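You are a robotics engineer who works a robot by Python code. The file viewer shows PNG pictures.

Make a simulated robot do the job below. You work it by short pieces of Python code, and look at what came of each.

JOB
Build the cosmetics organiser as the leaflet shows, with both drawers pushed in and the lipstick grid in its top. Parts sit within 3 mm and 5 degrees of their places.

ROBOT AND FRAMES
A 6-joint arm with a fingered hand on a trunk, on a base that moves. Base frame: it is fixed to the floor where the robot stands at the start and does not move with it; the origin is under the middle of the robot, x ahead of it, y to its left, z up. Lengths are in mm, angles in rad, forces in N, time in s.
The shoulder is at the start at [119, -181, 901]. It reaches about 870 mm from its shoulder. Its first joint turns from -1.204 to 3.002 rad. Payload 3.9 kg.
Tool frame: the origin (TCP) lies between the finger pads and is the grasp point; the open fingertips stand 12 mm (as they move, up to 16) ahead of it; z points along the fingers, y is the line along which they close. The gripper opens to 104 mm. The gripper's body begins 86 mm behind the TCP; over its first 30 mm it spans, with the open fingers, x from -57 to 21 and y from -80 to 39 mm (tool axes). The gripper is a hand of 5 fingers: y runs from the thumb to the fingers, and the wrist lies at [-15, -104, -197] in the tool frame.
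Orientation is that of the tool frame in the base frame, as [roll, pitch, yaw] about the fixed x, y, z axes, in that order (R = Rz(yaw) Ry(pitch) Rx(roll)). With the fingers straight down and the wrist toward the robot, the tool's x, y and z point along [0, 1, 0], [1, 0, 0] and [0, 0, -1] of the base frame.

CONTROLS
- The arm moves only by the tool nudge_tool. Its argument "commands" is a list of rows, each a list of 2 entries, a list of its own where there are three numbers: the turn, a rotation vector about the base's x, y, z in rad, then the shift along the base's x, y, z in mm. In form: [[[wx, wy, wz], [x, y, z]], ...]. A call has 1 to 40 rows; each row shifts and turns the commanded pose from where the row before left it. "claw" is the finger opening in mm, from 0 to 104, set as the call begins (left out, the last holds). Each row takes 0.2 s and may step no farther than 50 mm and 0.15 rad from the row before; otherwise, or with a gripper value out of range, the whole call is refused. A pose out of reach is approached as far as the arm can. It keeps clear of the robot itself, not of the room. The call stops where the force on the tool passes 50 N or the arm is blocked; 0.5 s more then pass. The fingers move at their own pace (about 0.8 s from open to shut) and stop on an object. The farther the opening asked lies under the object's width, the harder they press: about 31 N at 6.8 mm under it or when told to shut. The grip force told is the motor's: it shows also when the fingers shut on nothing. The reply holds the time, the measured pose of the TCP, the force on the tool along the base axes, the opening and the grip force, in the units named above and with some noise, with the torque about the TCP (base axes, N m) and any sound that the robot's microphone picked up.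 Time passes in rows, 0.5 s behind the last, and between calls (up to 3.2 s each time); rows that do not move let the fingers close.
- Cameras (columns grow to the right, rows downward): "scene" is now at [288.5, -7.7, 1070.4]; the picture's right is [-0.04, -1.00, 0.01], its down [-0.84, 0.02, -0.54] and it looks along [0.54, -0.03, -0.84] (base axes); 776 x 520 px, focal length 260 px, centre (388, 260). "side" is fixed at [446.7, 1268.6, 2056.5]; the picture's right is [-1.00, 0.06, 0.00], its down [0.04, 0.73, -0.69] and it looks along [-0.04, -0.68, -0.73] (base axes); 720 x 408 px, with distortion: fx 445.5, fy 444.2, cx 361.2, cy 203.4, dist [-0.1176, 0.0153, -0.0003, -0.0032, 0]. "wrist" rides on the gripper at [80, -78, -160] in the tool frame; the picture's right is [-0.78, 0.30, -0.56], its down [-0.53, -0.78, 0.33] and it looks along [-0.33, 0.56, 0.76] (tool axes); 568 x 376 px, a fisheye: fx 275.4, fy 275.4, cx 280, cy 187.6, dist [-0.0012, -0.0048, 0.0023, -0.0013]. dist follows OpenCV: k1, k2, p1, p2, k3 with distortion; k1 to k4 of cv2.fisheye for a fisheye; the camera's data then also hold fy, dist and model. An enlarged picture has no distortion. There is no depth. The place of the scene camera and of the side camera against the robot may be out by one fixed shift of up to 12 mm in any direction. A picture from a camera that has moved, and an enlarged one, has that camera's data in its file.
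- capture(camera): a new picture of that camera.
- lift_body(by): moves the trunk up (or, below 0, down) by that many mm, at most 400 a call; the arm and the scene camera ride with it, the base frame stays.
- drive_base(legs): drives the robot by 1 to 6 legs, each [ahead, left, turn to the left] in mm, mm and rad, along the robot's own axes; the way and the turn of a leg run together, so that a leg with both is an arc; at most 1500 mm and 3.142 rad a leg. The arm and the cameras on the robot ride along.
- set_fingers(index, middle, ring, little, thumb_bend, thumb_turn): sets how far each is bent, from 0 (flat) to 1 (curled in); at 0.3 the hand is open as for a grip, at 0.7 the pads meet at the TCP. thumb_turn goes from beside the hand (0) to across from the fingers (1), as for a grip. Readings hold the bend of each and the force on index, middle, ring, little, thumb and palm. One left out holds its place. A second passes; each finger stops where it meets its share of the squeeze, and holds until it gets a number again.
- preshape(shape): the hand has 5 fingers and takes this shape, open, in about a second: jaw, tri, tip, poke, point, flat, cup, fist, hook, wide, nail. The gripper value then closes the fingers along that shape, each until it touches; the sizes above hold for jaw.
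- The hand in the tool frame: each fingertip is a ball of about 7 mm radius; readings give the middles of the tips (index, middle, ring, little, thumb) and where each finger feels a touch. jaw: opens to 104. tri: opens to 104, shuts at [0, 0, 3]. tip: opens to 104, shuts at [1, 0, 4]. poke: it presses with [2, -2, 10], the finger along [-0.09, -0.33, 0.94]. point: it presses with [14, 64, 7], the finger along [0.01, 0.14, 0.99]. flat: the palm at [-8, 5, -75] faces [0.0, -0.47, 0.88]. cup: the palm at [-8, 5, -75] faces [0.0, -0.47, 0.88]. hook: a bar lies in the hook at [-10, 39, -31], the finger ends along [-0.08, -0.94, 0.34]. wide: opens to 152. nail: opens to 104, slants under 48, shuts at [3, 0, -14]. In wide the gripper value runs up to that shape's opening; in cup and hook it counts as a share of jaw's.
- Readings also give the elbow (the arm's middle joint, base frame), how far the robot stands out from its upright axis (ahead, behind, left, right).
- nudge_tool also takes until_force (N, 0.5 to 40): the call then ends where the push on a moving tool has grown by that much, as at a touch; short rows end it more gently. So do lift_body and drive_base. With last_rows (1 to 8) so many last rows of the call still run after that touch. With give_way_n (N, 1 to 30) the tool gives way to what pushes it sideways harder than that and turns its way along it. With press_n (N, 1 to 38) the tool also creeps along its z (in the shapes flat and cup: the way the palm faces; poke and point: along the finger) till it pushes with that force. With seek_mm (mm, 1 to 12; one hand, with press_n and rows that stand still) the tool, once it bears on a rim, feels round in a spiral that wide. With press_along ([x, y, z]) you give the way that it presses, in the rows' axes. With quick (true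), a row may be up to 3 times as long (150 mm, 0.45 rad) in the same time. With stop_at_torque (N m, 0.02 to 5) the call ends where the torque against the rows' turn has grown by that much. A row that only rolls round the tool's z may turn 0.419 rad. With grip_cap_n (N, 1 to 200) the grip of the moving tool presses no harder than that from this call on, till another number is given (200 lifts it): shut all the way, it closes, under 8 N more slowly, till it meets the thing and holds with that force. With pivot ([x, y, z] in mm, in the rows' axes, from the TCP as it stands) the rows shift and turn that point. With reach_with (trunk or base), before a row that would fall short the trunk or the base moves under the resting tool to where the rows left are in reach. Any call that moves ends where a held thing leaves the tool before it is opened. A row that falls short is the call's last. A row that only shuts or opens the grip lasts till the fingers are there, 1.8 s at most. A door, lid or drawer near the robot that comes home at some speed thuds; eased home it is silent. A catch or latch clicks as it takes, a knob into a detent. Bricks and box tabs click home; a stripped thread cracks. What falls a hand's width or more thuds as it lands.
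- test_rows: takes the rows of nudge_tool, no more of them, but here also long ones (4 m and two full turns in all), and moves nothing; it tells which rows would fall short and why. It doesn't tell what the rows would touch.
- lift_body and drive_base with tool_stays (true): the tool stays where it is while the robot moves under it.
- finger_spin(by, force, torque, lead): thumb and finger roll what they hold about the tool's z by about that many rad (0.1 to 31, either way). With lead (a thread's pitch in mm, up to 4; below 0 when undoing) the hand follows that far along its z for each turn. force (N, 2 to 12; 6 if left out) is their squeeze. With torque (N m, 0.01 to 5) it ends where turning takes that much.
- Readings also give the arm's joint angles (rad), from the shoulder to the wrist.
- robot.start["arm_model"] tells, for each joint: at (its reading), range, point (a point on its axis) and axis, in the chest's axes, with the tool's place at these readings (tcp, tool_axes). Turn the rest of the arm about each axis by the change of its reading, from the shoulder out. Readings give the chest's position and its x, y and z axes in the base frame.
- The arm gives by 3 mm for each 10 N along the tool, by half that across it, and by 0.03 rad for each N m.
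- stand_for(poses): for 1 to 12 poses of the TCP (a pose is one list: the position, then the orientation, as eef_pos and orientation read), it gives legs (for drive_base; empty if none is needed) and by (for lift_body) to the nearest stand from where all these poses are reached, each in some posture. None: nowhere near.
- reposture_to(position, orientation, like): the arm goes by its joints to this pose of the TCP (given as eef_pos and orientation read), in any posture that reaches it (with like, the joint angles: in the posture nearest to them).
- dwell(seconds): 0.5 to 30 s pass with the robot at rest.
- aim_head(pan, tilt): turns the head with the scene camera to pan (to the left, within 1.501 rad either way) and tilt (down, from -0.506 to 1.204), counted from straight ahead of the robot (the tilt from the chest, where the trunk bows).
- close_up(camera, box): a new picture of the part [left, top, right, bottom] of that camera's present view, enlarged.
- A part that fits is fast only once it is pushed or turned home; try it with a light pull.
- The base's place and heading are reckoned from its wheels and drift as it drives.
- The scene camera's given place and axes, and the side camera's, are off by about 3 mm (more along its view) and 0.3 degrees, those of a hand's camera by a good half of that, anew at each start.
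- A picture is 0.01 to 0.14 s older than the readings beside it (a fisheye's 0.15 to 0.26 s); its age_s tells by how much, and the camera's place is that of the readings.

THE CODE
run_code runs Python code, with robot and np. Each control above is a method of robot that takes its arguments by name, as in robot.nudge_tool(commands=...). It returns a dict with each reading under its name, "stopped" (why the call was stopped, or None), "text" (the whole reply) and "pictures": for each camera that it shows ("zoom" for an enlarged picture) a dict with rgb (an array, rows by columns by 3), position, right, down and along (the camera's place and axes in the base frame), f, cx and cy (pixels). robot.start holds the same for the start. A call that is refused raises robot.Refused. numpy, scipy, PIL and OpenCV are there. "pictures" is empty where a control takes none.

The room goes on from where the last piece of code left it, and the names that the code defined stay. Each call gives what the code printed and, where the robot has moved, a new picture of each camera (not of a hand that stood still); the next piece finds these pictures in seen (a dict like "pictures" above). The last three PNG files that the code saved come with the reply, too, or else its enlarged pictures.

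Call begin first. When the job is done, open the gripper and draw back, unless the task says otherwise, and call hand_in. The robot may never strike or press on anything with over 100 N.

Request:
begin()

```text
The code runs in /workdir/runs/start0.
clock: 0.0
eef_pos: [257.5, -360.5, 1016.7]
orientation: [3.14, -0.001, 1.572]
force: [0.4, 0.4, 0.5]
moment: [0.0, 0.02, 0.05]
finger_gap: 103.6
grasp_force: 0.0
shape: jaw
bend: [0.3, 0.3, 0.3, 0.3, 0.3, 0.97]
finger forces: [0.0, 0.0, 0.0, 0.0, 0.0, 0.0]
fingertips: [[6.4, 58.0, 2.9], [-10.9, 59.8, 3.6], [-27.6, 58.4, -0.7], [-42.8, 57.8, -18.9], [0.0, -58.3, 2.5]]
joint angles: [1.702, 2.122, 0.0, 2.258, 2.356, -1.749, 0.579]
elbow: [-36.0, -462.6, 982.5]
trunk travel left (down, up): [-46.0, 411.0]
robot x, y, heading: [-2.5, 0.7, 0.003]
stands out: [333.0, 284.0, 284.0, 547.0]
chest position: [84.1, -2.6, 916.6]
chest axes: [[0.9054, 0.0015, -0.4245], [0.0, 1.0, 0.0035], [0.4245, -0.0032, 0.9054]]
head pan, tilt: [-0.04, 0.565]
at 0 s; pictures: scene, wrist, side
```

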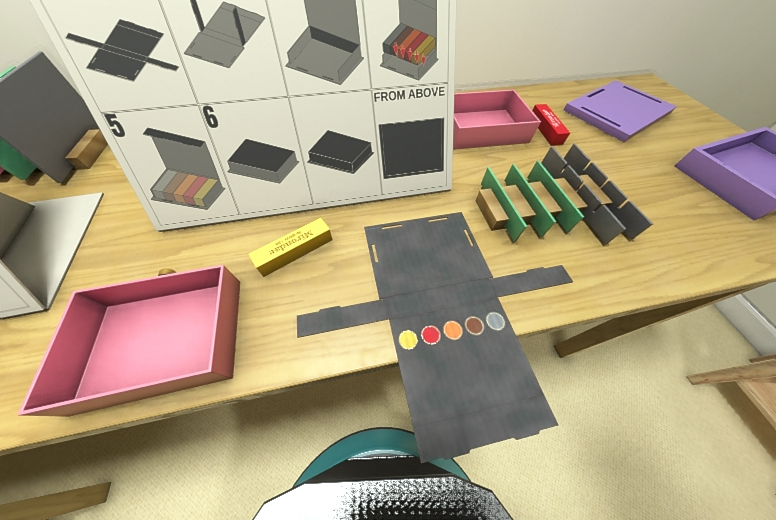

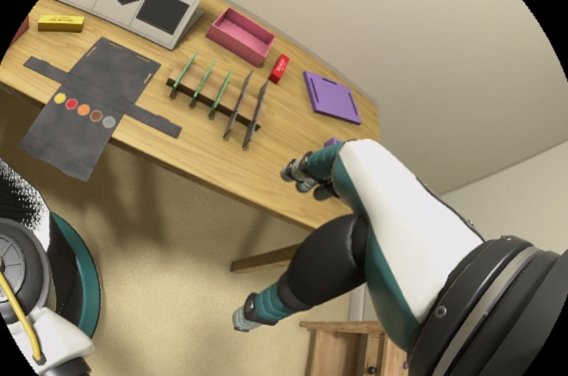

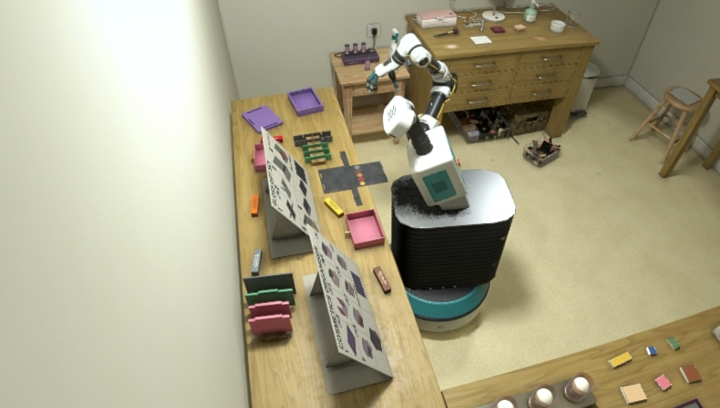

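```python
from PIL import Image
import os
print(robot.start.keys())
print(robot.start['arm_model'])
def save(p,name):
    Image.fromarray(np.asarray(p['rgb']).astype(np.uint8)).save(name)
r=robot.aim_head(pan=0.8,tilt=0.3)
print(r['text'])
r=robot.capture(camera='scene'); save(r['pictures']['scene'],'a.png')
print({k:v for k,v in r['pictures']['scene'].items() if k!='rgb'})
r=robot.close_up(camera='side',box=[200,80,480,408]); save(r['pictures']['zoom'],'b.png')
```

```text
dict_keys(['stopped', 'text', 'clock', 'eef_pos', 'orientation', 'force', 'moment', 'finger_gap', 'grasp_force', 'shape', 'bend', 'finger forces', 'fingertips', 'joint angles', 'elbow', 'trunk travel left (down, up)', 'robot x, y, heading', 'stands out', 'chest position', 'chest axes', 'head pan, tilt', 'pictures', 'arm_model'])
{'at': [1.70135, 2.12249, 0.0, 2.25898, 2.35637, -1.74865, 0.57997], 'range': [[-1.15192, 2.96706], [-0.40143, 2.56563], [0.0, 0.0], [0.03491, 2.51327], [-2.86234, 2.86234], [-2.00713, 2.00713], [-3.00197, 3.00197]], 'point': [[38.1, -108.4, 0.9], [38.0, -178.1, 1.1], [-13.7, -262.6, -5.4], [-138.3, -459.7, 8.8], [-130.6, -426.6, 104.4], [-67.7, -366.2, 301.1], [-19.1, -366.5, 275.4]], 'axis': [[-0.0015, -1.0, 0.0032], [0.1316, -0.0034, -0.9913], [0.0, 0.0, 0.0], [-0.8435, 0.525, -0.1137], [0.2292, 0.5432, 0.8077], [0.2531, -0.8345, 0.4894], [0.8845, -0.0053, -0.4664]], 'slides': [False, False, False, False, False, False, False], 'tcp': [110.8, -352.5, 167.0], 'tool_axes': [[0.003, 1.0, -0.0057], [0.9049, -0.0003, 0.4257], [0.4257, -0.0064, -0.9048]]}
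clock: 1.6
eef_pos: [257.5, -360.4, 1016.9]
orientation: [3.14, -0.002, 1.572]
force: [0.4, -0.1, 0.5]
moment: [0.0, -0.01, 0.03]
finger_gap: 103.6
grasp_force: 0.1
shape: jaw
bend: [0.3, 0.3, 0.3, 0.3, 0.3, 0.97]
finger forces: [0.0, 0.0, 0.0, 0.0, 0.1, 0.0]
fingertips: [[6.4, 58.0, 2.9], [-10.9, 59.8, 3.6], [-27.6, 58.4, -0.7], [-42.8, 57.8, -18.9], [0.0, -58.3, 2.5]]
joint angles: [1.698, 2.126, 0.0, 2.258, 2.358, -1.745, 0.578]
elbow: [-39.1, -462.5, 980.9]
trunk travel left (down, up): [-46.0, 411.0]
robot x, y, heading: [-2.5, 0.7, 0.003]
stands out: [333.0, 284.0, 284.0, 547.0]
chest position: [84.1, -2.6, 916.6]
chest axes: [[0.9055, 0.0015, -0.4244], [0.0, 1.0, 0.0035], [0.4244, -0.0032, 0.9054]]
head pan, tilt: [0.801, 0.302]
{'position': array([ 276. ,   71.4, 1106.4]), 'right': array([ 0.6498, -0.6953, -0.307 ]), 'down': array([-0.5925, -0.2103, -0.7776]), 'along': array([ 0.4761,  0.6872, -0.5487]), 'f': 260.0, 'cx': 388.0, 'cy': 260.0, 'age_s': 0.037}
at 2 s; pictures: scene, wrist, side, a.png, b.png
```

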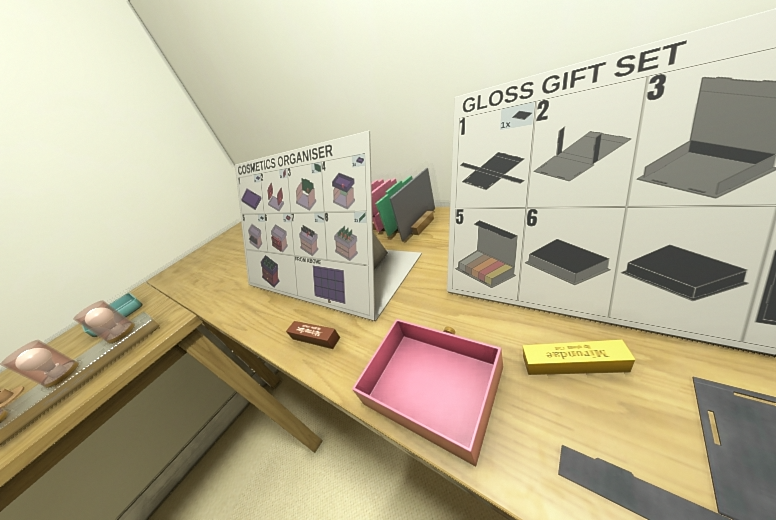

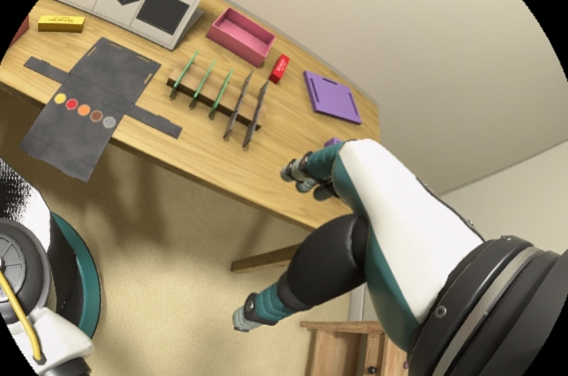

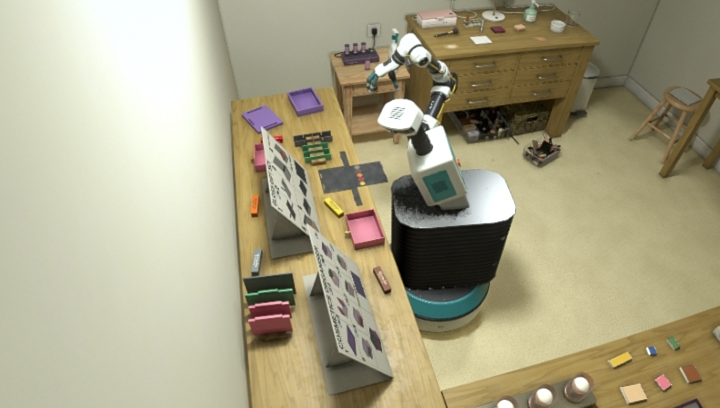

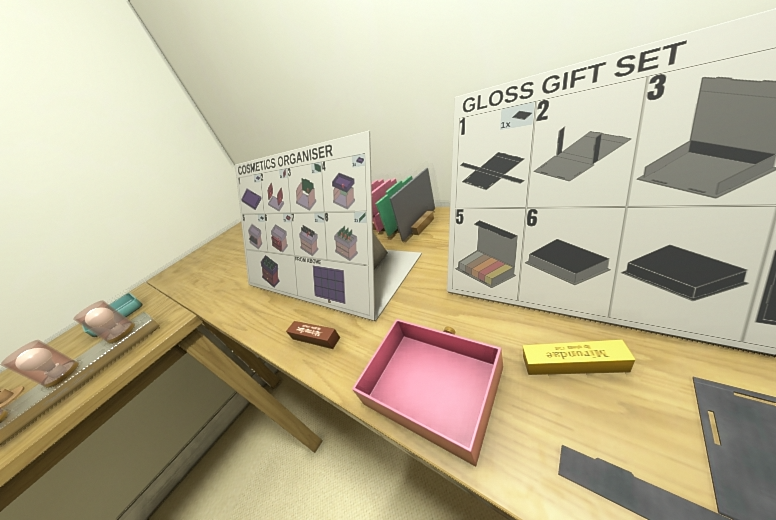

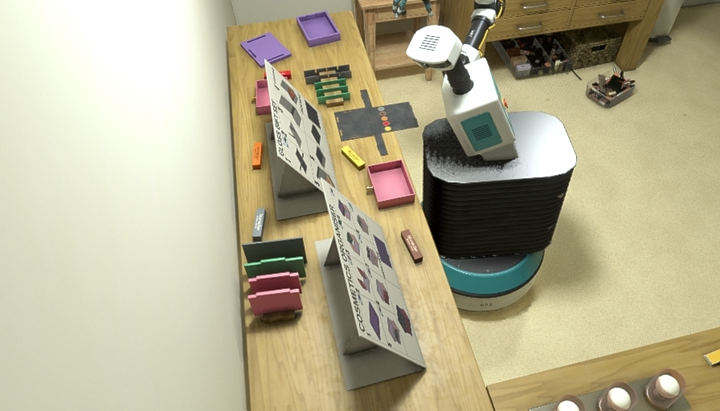

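```python
r=robot.close_up(camera='scene',box=[228,120,388,325]); save(r['pictures']['zoom'],'a.png')
print(r['pictures']['zoom']['rgb'].shape)
r=robot.close_up(camera='scene',box=[235,150,375,245]); save(r['pictures']['zoom'],'b.png')
r=robot.close_up(camera='scene',box=[235,210,375,310]); save(r['pictures']['zoom'],'c.png')
```

```text
(520, 776, 3)
at 2 s; pictures: a.png, b.png, c.png
```

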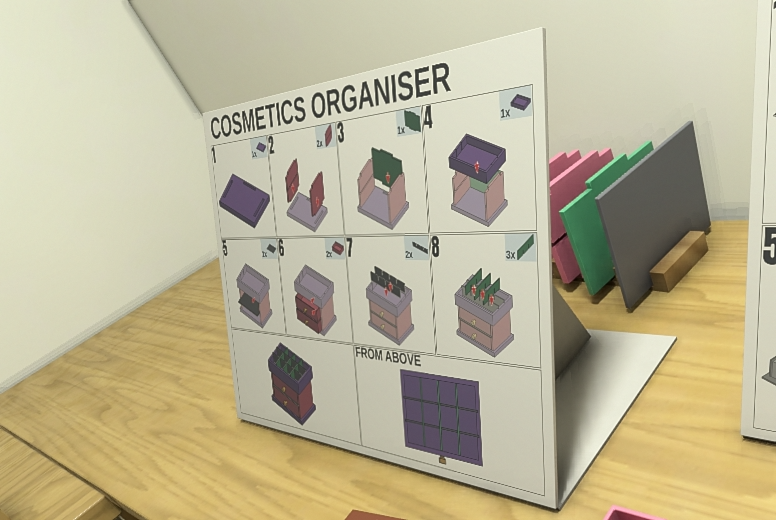

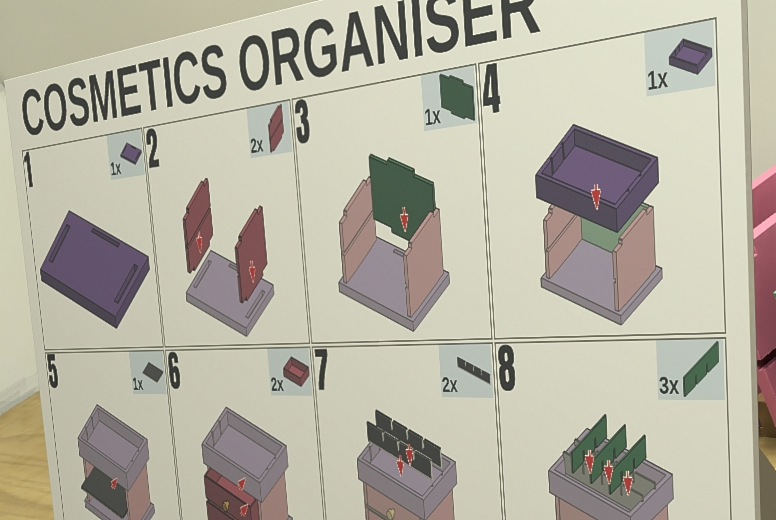

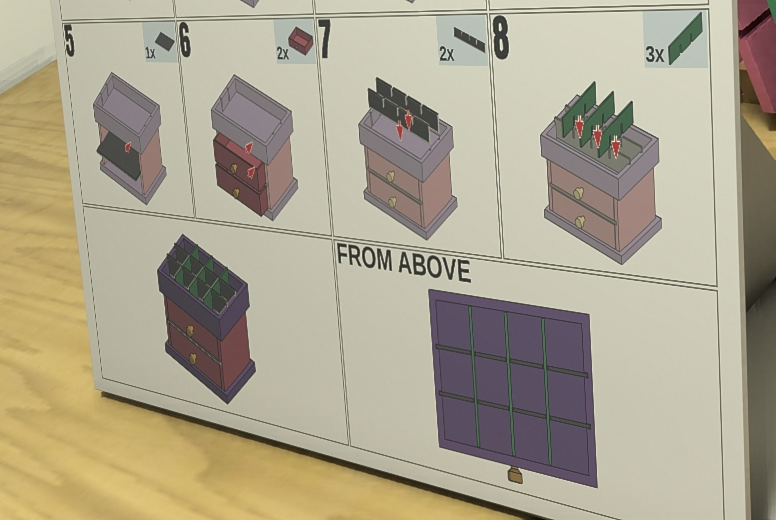

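```python
import time
def zoom(cam,box,name=None):
    r=robot.close_up(camera=cam,box=list(map(float,box))); p=r['pictures']['zoom']
    if name: save(p,name)
    return p
zoom('scene',[350,160,450,250],'a.png')
r=robot.aim_head(pan=-0.6,tilt=0.5)
r=robot.capture(camera='scene'); save(r['pictures']['scene'],'b.png')
zoom('side',[230,255,320,345],'c.png')
```

```text
at 3 s; pictures: scene, wrist, side, a.png, b.png, c.png
```

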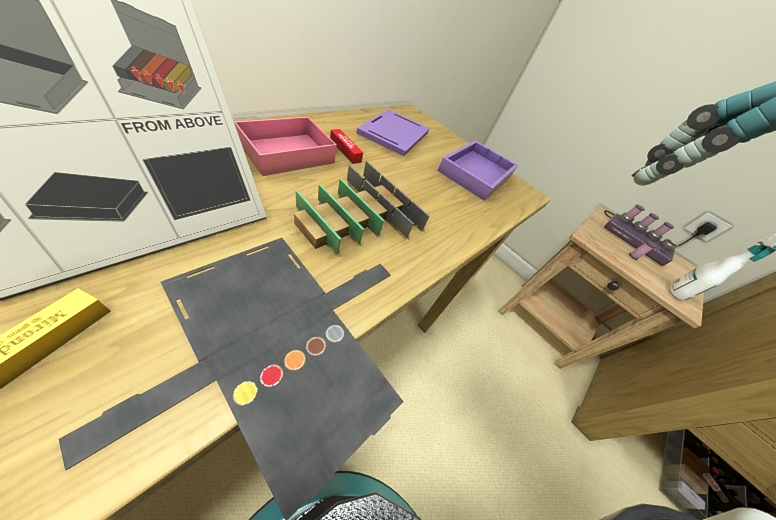

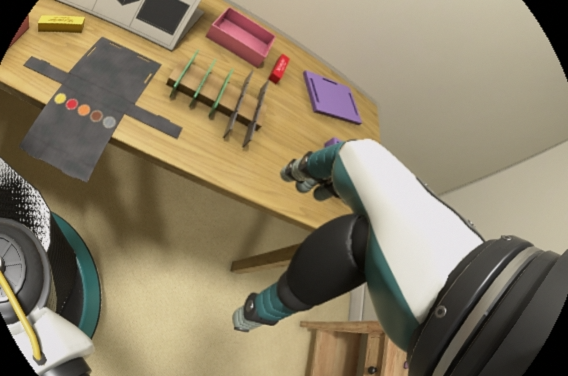

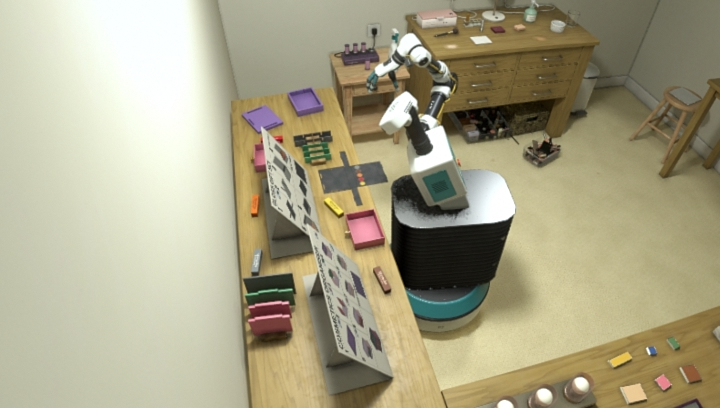

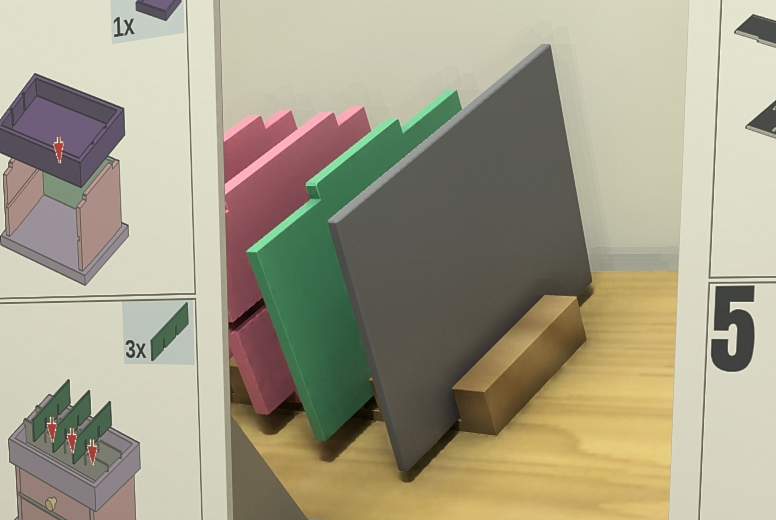

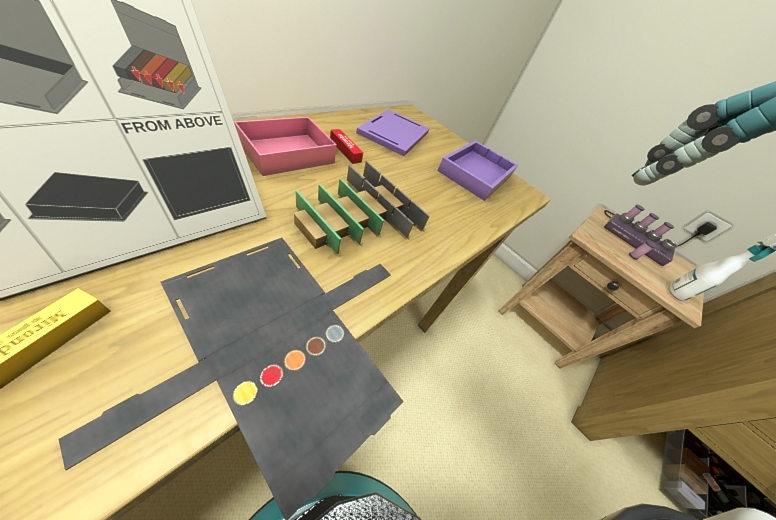

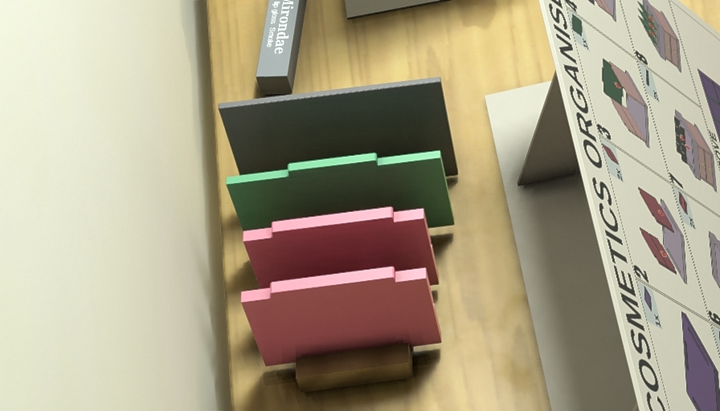

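```python
import cv2
from scipy.spatial.transform import Rotation as Rot
np.set_printoptions(precision=2,suppress=True,linewidth=160)
def ray(p,u,v):
    f=p['f']; fy=p.get('fy',f)
    if p.get('dist') is not None:
        K=np.array([[f,0,p['cx']],[0,fy,p['cy']],[0,0,1.]])
        pts=np.array([[[u,v]]],float)
        if 'fish' in str(p.get('model')):
            x,y=cv2.fisheye.undistortPoints(pts,K,np.array(p['dist'],float))[0,0]
        else:
            x,y=cv2.undistortPoints(pts,K,np.array(p['dist'],float))[0,0]
    else:
        x=(u-p['cx'])/f; y=(v-p['cy'])/fy
    d=np.array(p['along'])+x*np.array(p['right'])+y*np.array(p['down'])
    return np.array(p['position'],float),d/np.linalg.norm(d)
def onz(p,u,v,z):
    o,d=ray(p,u,v); return o+d*(z-o[2])/d[2]
def tri(*obs):
    A=np.zeros((3,3));b=np.zeros(3);rs=[]
    for p,u,v in obs:
        o,d=ray(p,u,v);M=np.eye(3)-np.outer(d,d);A+=M;b+=M@o;rs.append((o,M))
    X=np.linalg.solve(A,b)
    return X,[round(float(np.linalg.norm(M@(X-o))),1) for o,M in rs]
def proj(p,X):
    X=np.atleast_2d(np.array(X,float))-np.array(p['position'])
    c=np.stack([X@np.array(p['right']),X@np.array(p['down']),X@np.array(p['along'])],1)
    f=p['f']; fy=p.get('fy',f)
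    if p.get('dist') is not None:
        K=np.array([[f,0,p['cx']],[0,fy,p['cy']],[0,0,1.]])
        if 'fish' in str(p.get('model')):
            return cv2.fisheye.projectPoints(c[None],np.zeros(3),np.zeros(3),K,np.array(p['dist'],float))[0][0]
        return cv2.projectPoints(c,np.zeros(3),np.zeros(3),K,np.array(p['dist'],float))[0][:,0]
    return np.stack([p['cx']+f*c[:,0]/c[:,2],p['cy']+fy*c[:,1]/c[:,2]],1)
z1=zoom('scene',[345,100,530,210],'a.png')
z2=zoom('scene',[280,150,440,260],'b.png')
z3=zoom('side',[230,80,345,170],'c.png')
for k in seen: print(k,{a:b for a,b in seen[k].items() if a!='rgb'})
print({a:b for a,b in z3.items() if a!='rgb'})
```

```text
scene {'position': array([ 277.1,  -61.3, 1083. ]), 'right': array([-0.51, -0.83,  0.24]), 'down': array([-0.73,  0.27, -0.63]), 'along': array([ 0.45, -0.49, -0.74]), 'f': 260.0, 'cx': 388.0, 'cy': 260.0, 'age_s': 0.029}
wrist {'position': array([ 179. , -279.5, 1175.2]), 'right': array([ 0.3 , -0.78,  0.56]), 'down': array([-0.78, -0.53, -0.33]), 'along': array([ 0.56, -0.33, -0.76]), 'f': 275.4, 'cx': 280.0, 'cy': 187.6, 'fy': 275.4, 'dist': array([-0., -0.,  0., -0.]), 'model': 'fisheye', 'age_s': 0.2}
side {'position': array([ 446.7, 1268.6, 2056.5]), 'right': array([-1.  ,  0.06,  0.  ]), 'down': array([ 0.04,  0.73, -0.69]), 'along': array([-0.04, -0.68, -0.73]), 'f': 445.5, 'cx': 361.2, 'cy': 203.4, 'fy': 444.2, 'dist': array([-0.12,  0.02, -0.  , -0.  ,  0.  ]), 'model': 'radial', 'age_s': 0.069}
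{'position': array([ 446.7, 1268.6, 2056.5]), 'right': array([-1.  ,  0.06,  0.  ]), 'down': array([ 0.04,  0.73, -0.69]), 'along': array([-0.04, -0.68, -0.73]), 'f': 1983.3, 'cx': 692.7, 'cy': 560.6, 'age_s': 0.069}
at 3 s; pictures: a.png, b.png, c.png
```

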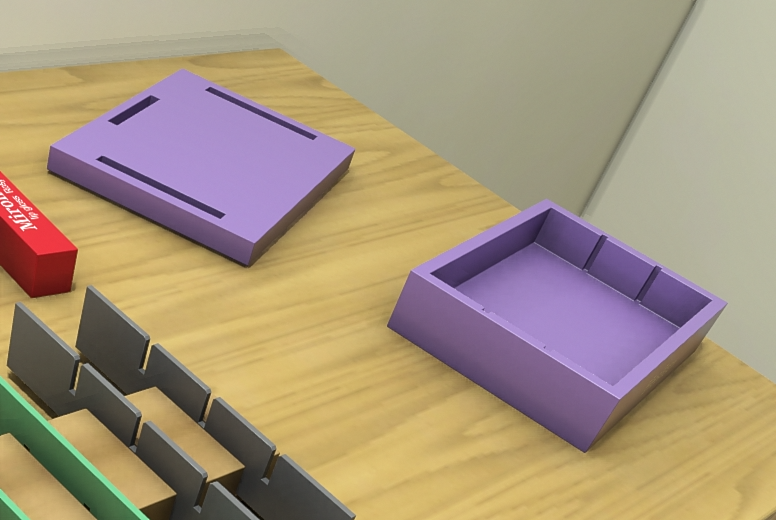

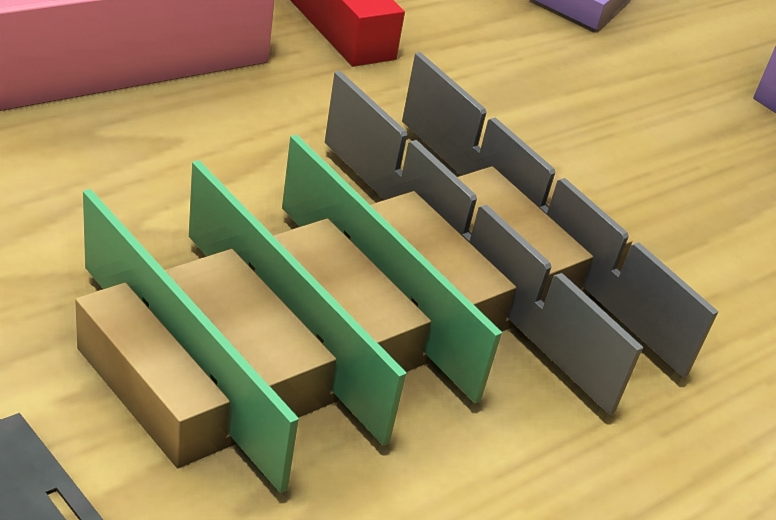

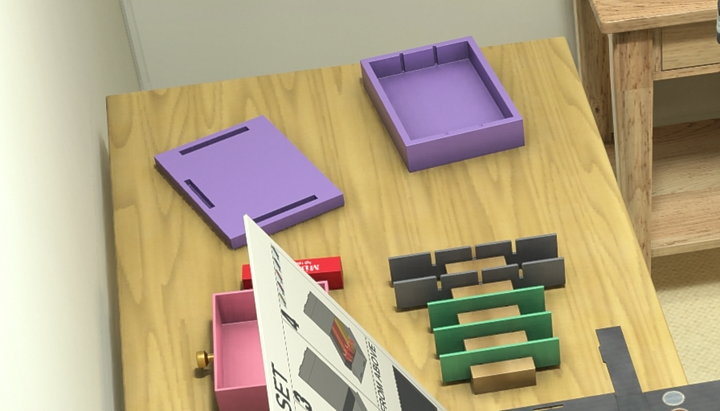

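```python
B=[tri((z1,*a),(z3,*b)) for a,b in [((183,69),(155,159)),((354,151),(262,116)),((252,243),(344,197)),((51,147),(230,241))]]
for b in B: print(b)
print([np.linalg.norm(B[i][0]-B[(i+1)%4][0]) for i in range(4)])
T=[tri((z1,*a),(z3,*b)) for a,b in [((548,199),(361,59)),((727,304),(471,38)),((619,399),(523,120)),((412,270),(408,143))]]
for b in T: print(b)
print([np.linalg.norm(T[i][0]-T[(i+1)%4][0]) for i in range(4)])
print('tray bottom',tri((z1,585,451),(z3,523,145)),tri((z1,388,325),(z3,410,171)))
print('table corner',tri((z1,279,48),(z3,107,96)))
S=seen['side']
for nm,uv in dict(c_far=(231,100),c_near=(332,87),near_left=(440,390),wall_left=(248,400)).items(): print(nm,onz(S,*uv,750))
```

```text
(array([ 920.34, -540.87,  802.63]), [2.9, 2.9])
(array([ 812.81, -613.91,  801.13]), [0.9, 0.9])
(array([ 713.15, -458.66,  803.07]), [2.0, 2.0])
(array([ 825.82, -392.32,  801.2 ]), [1.8, 1.8])
[np.float64(129.99190283055034), np.float64(184.4906924161937), np.float64(130.75987796643415), np.float64(176.07433856833615)]
(array([ 705.51, -685.76,  823.05]), [0.3, 0.3])
(array([ 582.93, -726.95,  820.86]), [1.3, 1.3])
(array([ 524.02, -557.1 ,  822.48]), [0.5, 0.5])
(array([ 646.2 , -515.93,  824.61]), [1.0, 1.0])
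[np.float64(129.333478267632), np.float64(179.7772445003483), np.float64(128.95343438593122), np.float64(179.9026198091357)]
tray bottom (array([ 526.29, -561.41,  787.07]), [0.2, 0.2]) (array([ 647.67, -516.67,  789.41]), [0.0, 0.0])
table corner (array([ 994.72, -683.57,  788.37]), [1.3, 1.3])
c_far [1013.96 -748.11  750.  ]
c_near [ 481.66 -835.49  750.  ]
near_left [186.74 808.69 750.  ]
wall_left [748.02 806.36 750.  ]
at 3 s; pictures: none, as the robot has not moved
```

```python
def ortho(p,z,x0,x1,y0,y1,s=1.0,grid=100,name=None):
    # top view: image up = +x, image left = +y
    xs=np.arange(x1,x0,-1/s); ys=np.arange(y1,y0,-1/s)
    XX,YY=np.meshgrid(xs,ys,indexing='ij')
    P=np.stack([XX.ravel(),YY.ravel(),np.full(XX.size,z)],1)
    uv=proj(p,P).reshape(XX.shape+(2,)).astype(np.float32)
    im=cv2.remap(np.ascontiguousarray(p['rgb']).astype(np.uint8),uv[...,0],uv[...,1],cv2.INTER_CUBIC)
    if grid:
        ov=im.copy()
        for x in np.arange(np.ceil(x0/grid)*grid,x1,grid):
            r=int(round((x1-x)*s)); cv2.line(ov,(0,r),(im.shape[1],r),(0,0,255),1); cv2.putText(im,str(int(x)),(2,r-2),0,0.4,(255,0,0),1);cv2.putText(ov,str(int(x)),(2,r-2),0,0.4,(255,0,0),1)
        for y in np.arange(np.ceil(y0/grid)*grid,y1,grid):
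            c=int(round((y1-y)*s)); cv2.line(ov,(c,0),(c,im.shape[0]),(0,0,255),1); cv2.putText(im,str(int(y)),(c+2,12),0,0.4,(255,0,0),1);cv2.putText(ov,str(int(y)),(c+2,12),0,0.4,(255,0,0),1)
        im=cv2.addWeighted(im,0.65,ov,0.35,0)
    if name: Image.fromarray(im).save(name)
    return im
zs=zoom('side',[200,70,480,408])
ortho(zs,788,100,1100,-900,1000,0.7,name='a.png');
z4=zoom('side',[230,255,320,345])
ortho(seen['side'],0,-1500,1100,-1800,1000,0.35,grid=200,name='b.png');
```

```text
at 3 s; pictures: a.png, b.png
```

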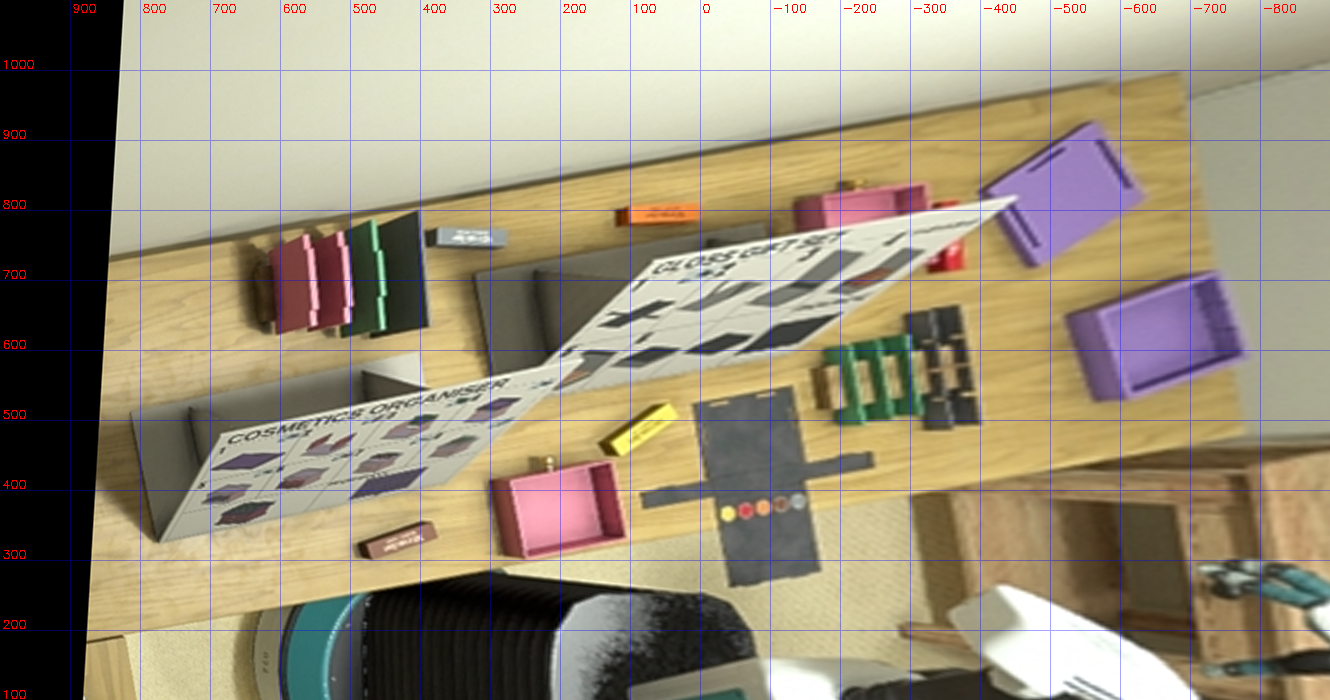

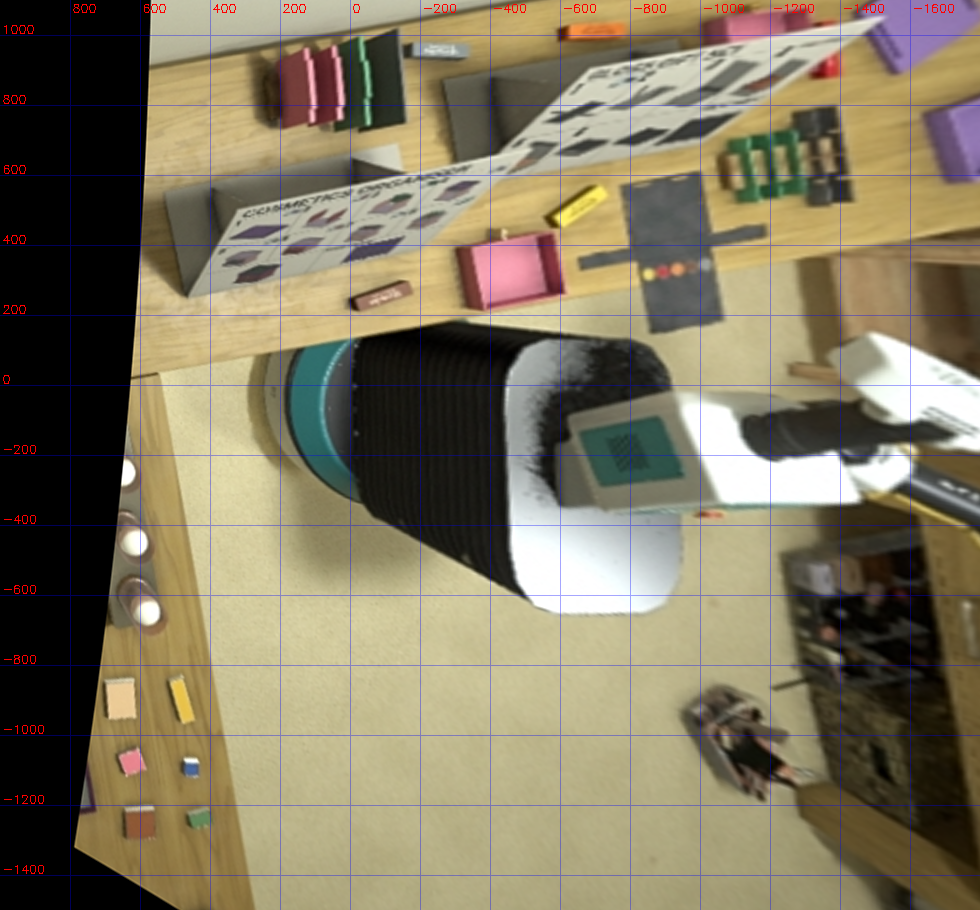

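```python
robot.aim_head(pan=0.7,tilt=0.1)
s1=robot.capture(camera='scene')['pictures']['scene']; save(s1,'a.png')
z5=zoom('side',[240,110,440,400],'b.png')
z6=zoom('side',[290,210,400,400],'c.png')
```

```text
at 5 s; pictures: scene, wrist, side, a.png, b.png, c.png
```

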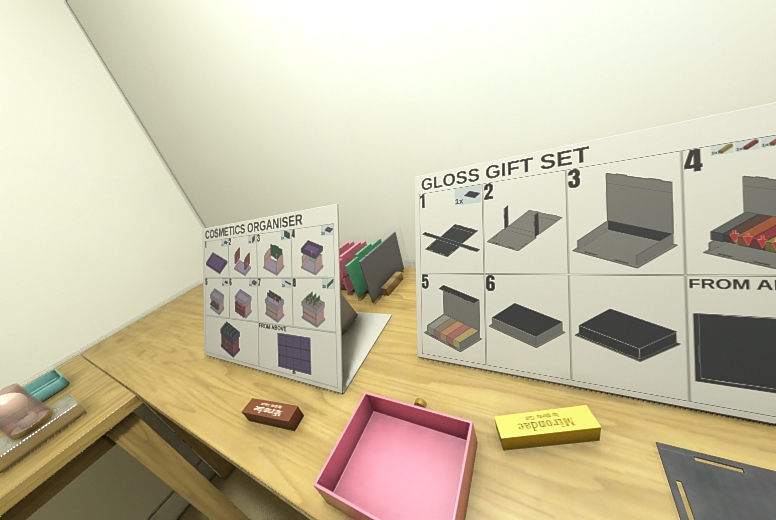

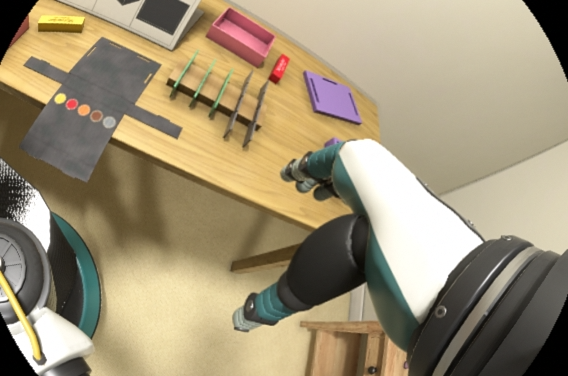

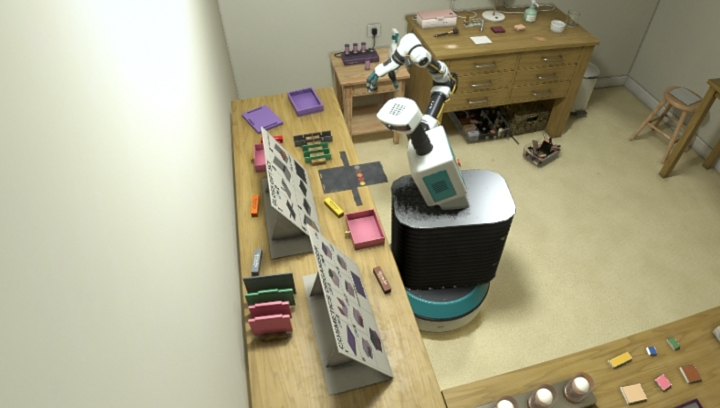

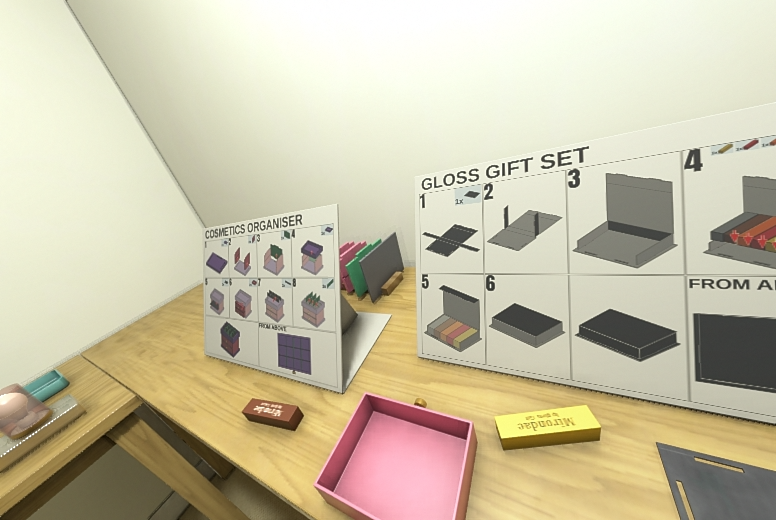

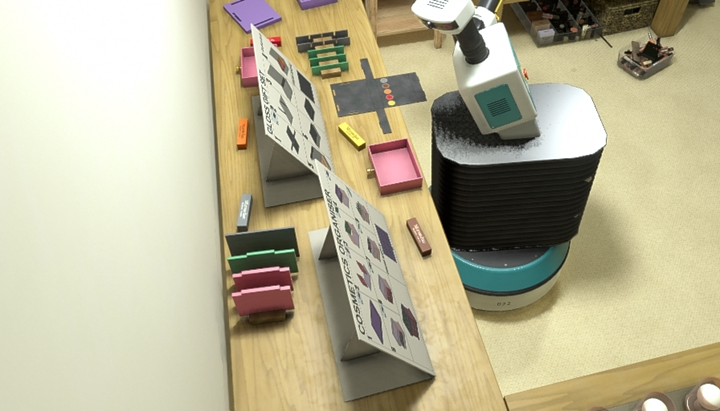

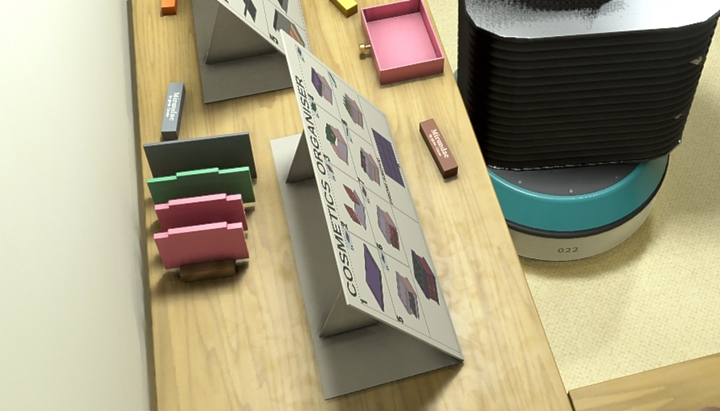

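```python
print('cos TR',tri((s1,338,205),(z6,279,29)))
print('cos TL',tri((s1,203,226),(z6,348,305)))
print('cos BL',tri((s1,206,357),(z6,462,360)))
print('cos BR',onz(s1,343,392,788), 'foot',onz(s1,391,314,788))
print('gloss TL',tri((s1,415,177),(z5,269,143)))
print('gloss TR?',onz(z5,251,23,1050))
print('gloss BL',onz(s1,418,357,788))
print('grey top',tri((s1,359,259),(z4,441,79)),tri((s1,396,233),(z4,220,104)))
for uv in [(242,292),(426,269),(244,231),(424,209),(227,178),(440,152)]: print(uv,onz(z4,*uv,900))
print('table2 corner',onz(s1,140,398,788),onz(s1,82,356,788))
print('side table', [onz(seen['side'],*uv,600) for uv in [(336,91),(331,56),(410,80)]])
print('desk', [onz(seen['side'],*uv,850) for uv in [(438,59),(599,42)]], onz(seen['side'],553,137,0))
```

```text
cos TR (array([ 558.02,  397.69, 1050.99]), [1.3, 1.3])
cos TL (array([ 473.5 ,  811.88, 1059.74]), [2.3, 2.3])
cos BL (array([325.19, 775.04, 789.05]), [0.8, 0.8])
cos BR [414.09 373.17 788.  ] foot [601.35 413.47 788.  ]
gloss TL (array([ 667.42,  327.03, 1044.69]), [10.3, 10.3])
gloss TR? [ 741.31  -97.78 1050.  ]
gloss BL [522.51 295.66 788.  ]
grey top (array([615.37, 471.9 , 911.23]), [2.3, 2.3]) (array([766.99, 480.11, 903.77]), [0.2, 0.2])
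(242, 292) [735.64 623.95 900.  ]
(426, 269) [617.7  614.29 900.  ]
(244, 231) [739.52 579.22 900.  ]
(424, 209) [621.4  569.54 900.  ]
(227, 178) [755.71 537.85 900.  ]
(440, 152) [612.86 525.71 900.  ]
table2 corner [196.54 800.3  788.  ] [ 107.65 1315.56  788.  ]
side table [array([  462.41, -1031.13,   600.  ]), array([  487.79, -1463.71,   600.  ]), array([    3.91, -1132.55,   600.  ])]
desk [array([-105.91, -934.02,  850.  ]), array([-1169.43, -1151.16,   850.  ])] [-1170.   -1277.19     0.  ]
at 5 s; pictures: none, as the robot has not moved
```

```python
def brief(r):
    print('stop:',r['stopped'],'| pos',np.round(r['eef_pos'],1),'ori',np.round(r['orientation'],3).tolist(),'F',r['force'],'M',r['moment'],'gap',r['finger_gap'],'gf',r['grasp_force'])
r=robot.drive_base(legs=[[-170,0,0]]); brief(r)
for i in range(4):
    r=robot.lift_body(by=100)
    print(r['stopped'],r['eef_pos'],r['chest position'],r['chest axes'],r['stands out'],r['trunk travel left (down, up)'],r['robot x, y, heading'],r['joint angles'])
robot.aim_head(pan=0.3,tilt=0.6)
```

```text
stop: None | pos [  85.9 -359.7 1017.9] ori [3.14, -0.002, 1.572] F [-0.1, 0.2, -0.4] M [0.0, -0.02, 0.0] gap 103.8 gf 0.0
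None [56.6, -359.8, 1139.8] [-132.5, -4.0, 1034.6] [[0.968, 0.0014, -0.2508], [-0.0005, 1.0, 0.0037], [0.2508, -0.0034, 0.968]] [300.0, 301.0, 284.0, 582.0] [-146.0, 311.0] [-169.7, 2.0, -0.0] [1.693, 1.834, 0.0, 2.313, 2.239, -1.927, 0.763]
None [10.9, -359.4, 1268.9] [-167.8, -4.1, 1138.8] [[0.993, 0.0009, -0.1182], [-0.0005, 1.0, 0.0039], [0.1182, -0.0038, 0.993]] [284.0, 301.0, 284.0, 586.0] [-246.0, 211.0] [-169.8, 2.0, -0.0] [1.721, 1.737, 0.0, 2.318, 2.213, -2.009, 0.826]
None [-17.1, -358.9, 1382.8] [-192.7, -3.3, 1241.7] [[0.9995, 0.0005, -0.0321], [-0.0004, 1.0, 0.0034], [0.0321, -0.0034, 0.9995]] [284.0, 301.0, 284.0, 581.0] [-346.0, 111.0] [-169.8, 2.0, -0.0] [1.613, 1.852, 0.0, 2.323, 2.213, -1.883, 0.749]
None [-24.1, -359.0, 1487.7] [-201.6, -4.9, 1343.5] [[1.0, 0.0004, 0.0], [-0.0004, 1.0, 0.0039], [0.0, -0.0039, 1.0]] [284.0, 301.0, 284.0, 584.0] [-446.0, 11.0] [-169.7, 2.0, -0.0] [1.609, 1.822, 0.0, 2.332, 2.199, -1.901, 0.764]
at 16 s; pictures: scene, wrist, side
```

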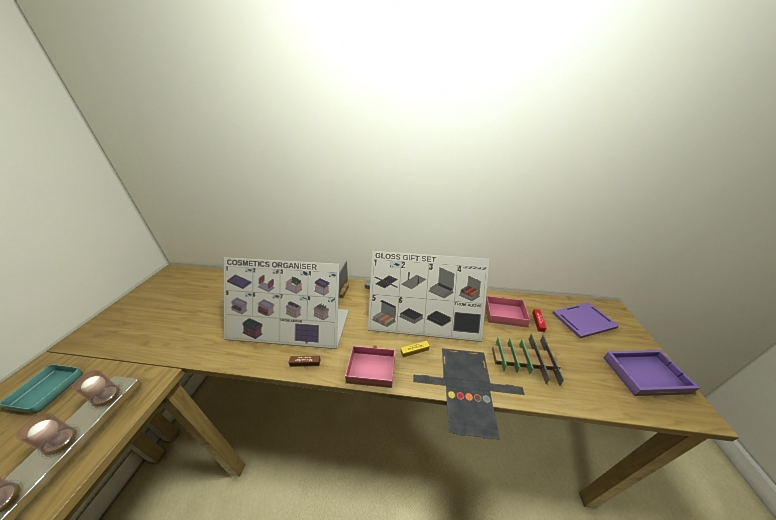

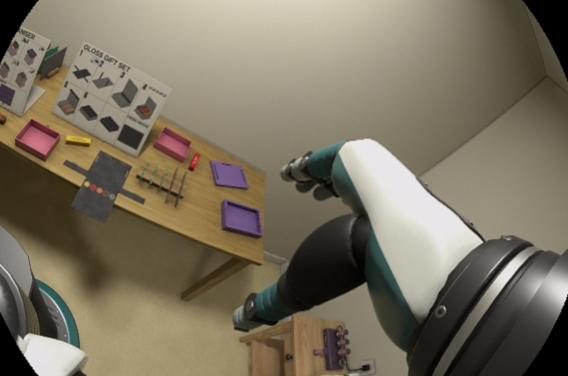

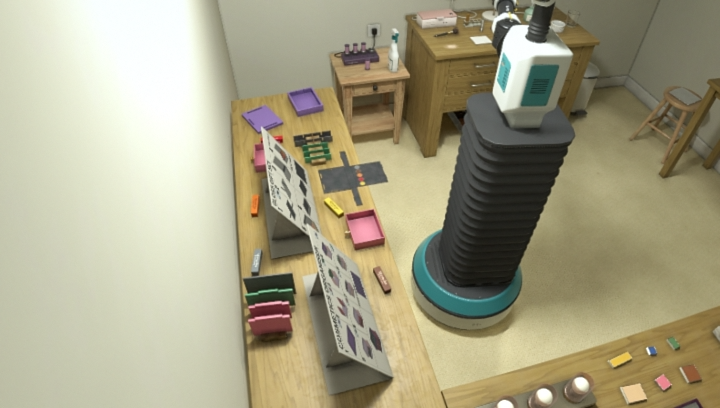

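```python
from scipy.optimize import least_squares
AM=robot.start['arm_model']
Q0=np.array(AM['at']); RNG=np.array(AM['range']); PT=np.array(AM['point']); AX=np.array(AM['axis'])
TCP0=np.array(AM['tcp']); RT0=np.array(AM['tool_axes']).T
u_,s_,v_=np.linalg.svd(RT0); RT0=u_@v_
JI=[0,1,3,4,5,6]
def rv(w): return cv2.Rodrigues(np.array(w,float))[0]
def logR(R): return Rot.from_matrix(R).as_rotvec()
def fk(q):
    R=np.eye(3);t=np.zeros(3);pts={}
    for i in JI:
        pts[i]=R@PT[i]+t
        Ri=rv(AX[i]/np.linalg.norm(AX[i])*(q[i]-Q0[i]))
        t=t+R@(PT[i]-Ri@PT[i]); R=R@Ri
    return R@TCP0+t,R@RT0,pts
def Rz(a): return rv([0,0,a])
def Ry(a): return rv([0,a,0])
def Rx(a): return rv([a,0,0])
LZ=[0,100,200,300,400]
def chest(bx,by,h,lift):
    x=np.interp(lift,LZ,[86.6,37.2,2,-23,-32]); z=np.interp(lift,LZ,[916.6,1034.6,1138.8,1241.7,1343.5]); p=np.interp(lift,LZ,[0.438,0.2535,0.1185,0.032,0])
    return np.array([bx,by,0])+Rz(h)@np.array([x,-5,z]),Rz(h)@Ry(p)
def ik(P,R,C,q0,n=1):
    cp,cR=C; Pl=cR.T@(np.array(P)-cp); Rl=cR.T@R
    def f(x):
        q=np.zeros(7);q[JI]=x;p,r,_=fk(q)
        return np.r_[(p-Pl)/200,cv2.Rodrigues(r@Rl.T)[0].ravel()]
    lo=RNG[JI,0];hi=RNG[JI,1]
    s=least_squares(f,np.clip(np.array(q0)[JI],lo+1e-3,hi-1e-3),bounds=(lo,hi),max_nfev=60)
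    q=np.zeros(7);q[JI]=s.x
    return q,np.linalg.norm(s.fun)
def ikall(P,R,C,n=16):
    out=[];rs=np.random.RandomState(0)
    for i in range(n):
        q0=RNG[:,0]+rs.rand(7)*(RNG[:,1]-RNG[:,0])
        q,e=ik(P,R,C,q0)
        if e<2e-3 and not any(np.abs(q-o).max()<0.05 for o in out): out.append(q)
    return out
def links(q,C):
    p,r,pts=fk(q); return {k:C[0]+C[1]@v for k,v in pts.items()}
def Rof(r): return Rot.from_euler('xyz',r['orientation']).as_matrix()
def Cof(r): return np.array(r['chest position']),np.array(r['chest axes']).T
def Rdown(yaw):  # tool z down, tool y along heading yaw
    y=np.array([np.cos(yaw),np.sin(yaw),0]);z=np.array([0,0,-1.]);return np.stack([np.cross(y,z),y,z],1)
r=robot.dwell(seconds=0.5)
p,R,_=fk(r['joint angles']);C=Cof(r);print(C[0]+C[1]@p,r['eef_pos'],logR(C[1]@R@Rof(r).T),links(r['joint angles'],C),r['elbow'])
TH=np.radians(10); RTb=Rz(TH)
def T2B(u,v,z=0): return RTb@np.array([u,v,z])
for hd in [0,25,45]:
  for lift in [250,350]:
    b=T2B(110,400); C=chest(b[0],b[1],TH+np.radians(hd),lift)
    for yaw in [95,-85]:
        sols=ikall([677,619,893],Rdown(np.radians(yaw)),C,10)
        for q in sols:
            L=links(q,C); print(hd,lift,yaw,q,'elbow',RTb.T@L[3],'wrist',RTb.T@L[5])
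```

```text
[ -27.33 -356.18 1488.95] [-23.8, -360.0, 1487.6] [-0. -0. -0.] {0: array([-163.86, -113.49, 1342.53]), 1: array([-163.93, -183.19, 1342.47]), 3: array([-247.59, -503.71, 1369.1 ]), 4: array([-239.8 , -460.27, 1460.46]), 5: array([-185.39, -367.52, 1646.82]), 6: array([-140.86, -368.37, 1614.59])} [-241.2, -503.7, 1372.6]
25 250 95 [ 1.02  0.29  0.    0.8  -2.36  1.54  1.94] elbow [ 501.56  274.83 1027.55] wrist [ 779.98  386.66 1090.2 ]
25 250 95 [ 0.99  0.12  0.    1.12  0.66 -1.69 -0.94] elbow [ 481.7   326.69 1011.64] wrist [ 780.11  386.65 1090.21]
25 350 95 [ 1.08  0.25  0.    0.21 -2.34  1.19  1.61] elbow [ 499.04  289.37 1164.41] wrist [ 779.99  386.67 1090.21]
25 350 95 [ 0.99  0.1   0.    0.66  0.65 -1.37 -1.17] elbow [ 474.12  329.91 1134.25] wrist [ 780.11  386.64 1090.2 ]
45 250 95 [ 0.64  0.8   0.    1.12 -1.92  1.45  2.15] elbow [ 532.74  226.18 1011.37] wrist [ 779.98  386.65 1090.19]
45 250 95 [-0.92  2.25  0.    1.43  0.42  0.53  1.27] elbow [ 575.39  241.21 1277.37] wrist [ 780.    386.69 1090.23]
45 250 95 [-0.94  2.51  0.    1.22 -2.64 -0.68 -1.65] elbow [ 568.32  324.23 1304.78] wrist [ 780.09  386.62 1090.18]
45 250 95 [ 0.59  0.72  0.    1.54  1.12 -1.55 -0.62] elbow [518.83 241.79 987.14] wrist [ 780.1   386.67 1090.22]
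45 350 95 [ 0.58  0.67  0.    0.85 -1.98  1.28  1.92] elbow [ 508.63  246.86 1090.71] wrist [ 779.98  386.66 1090.2 ]
45 350 95 [ 0.53  0.57  0.    1.27  1.   -1.4  -0.85] elbow [ 489.59  265.45 1066.43] wrist [ 780.11  386.66 1090.21]
at 16 s; pictures: scene, wrist, side
```

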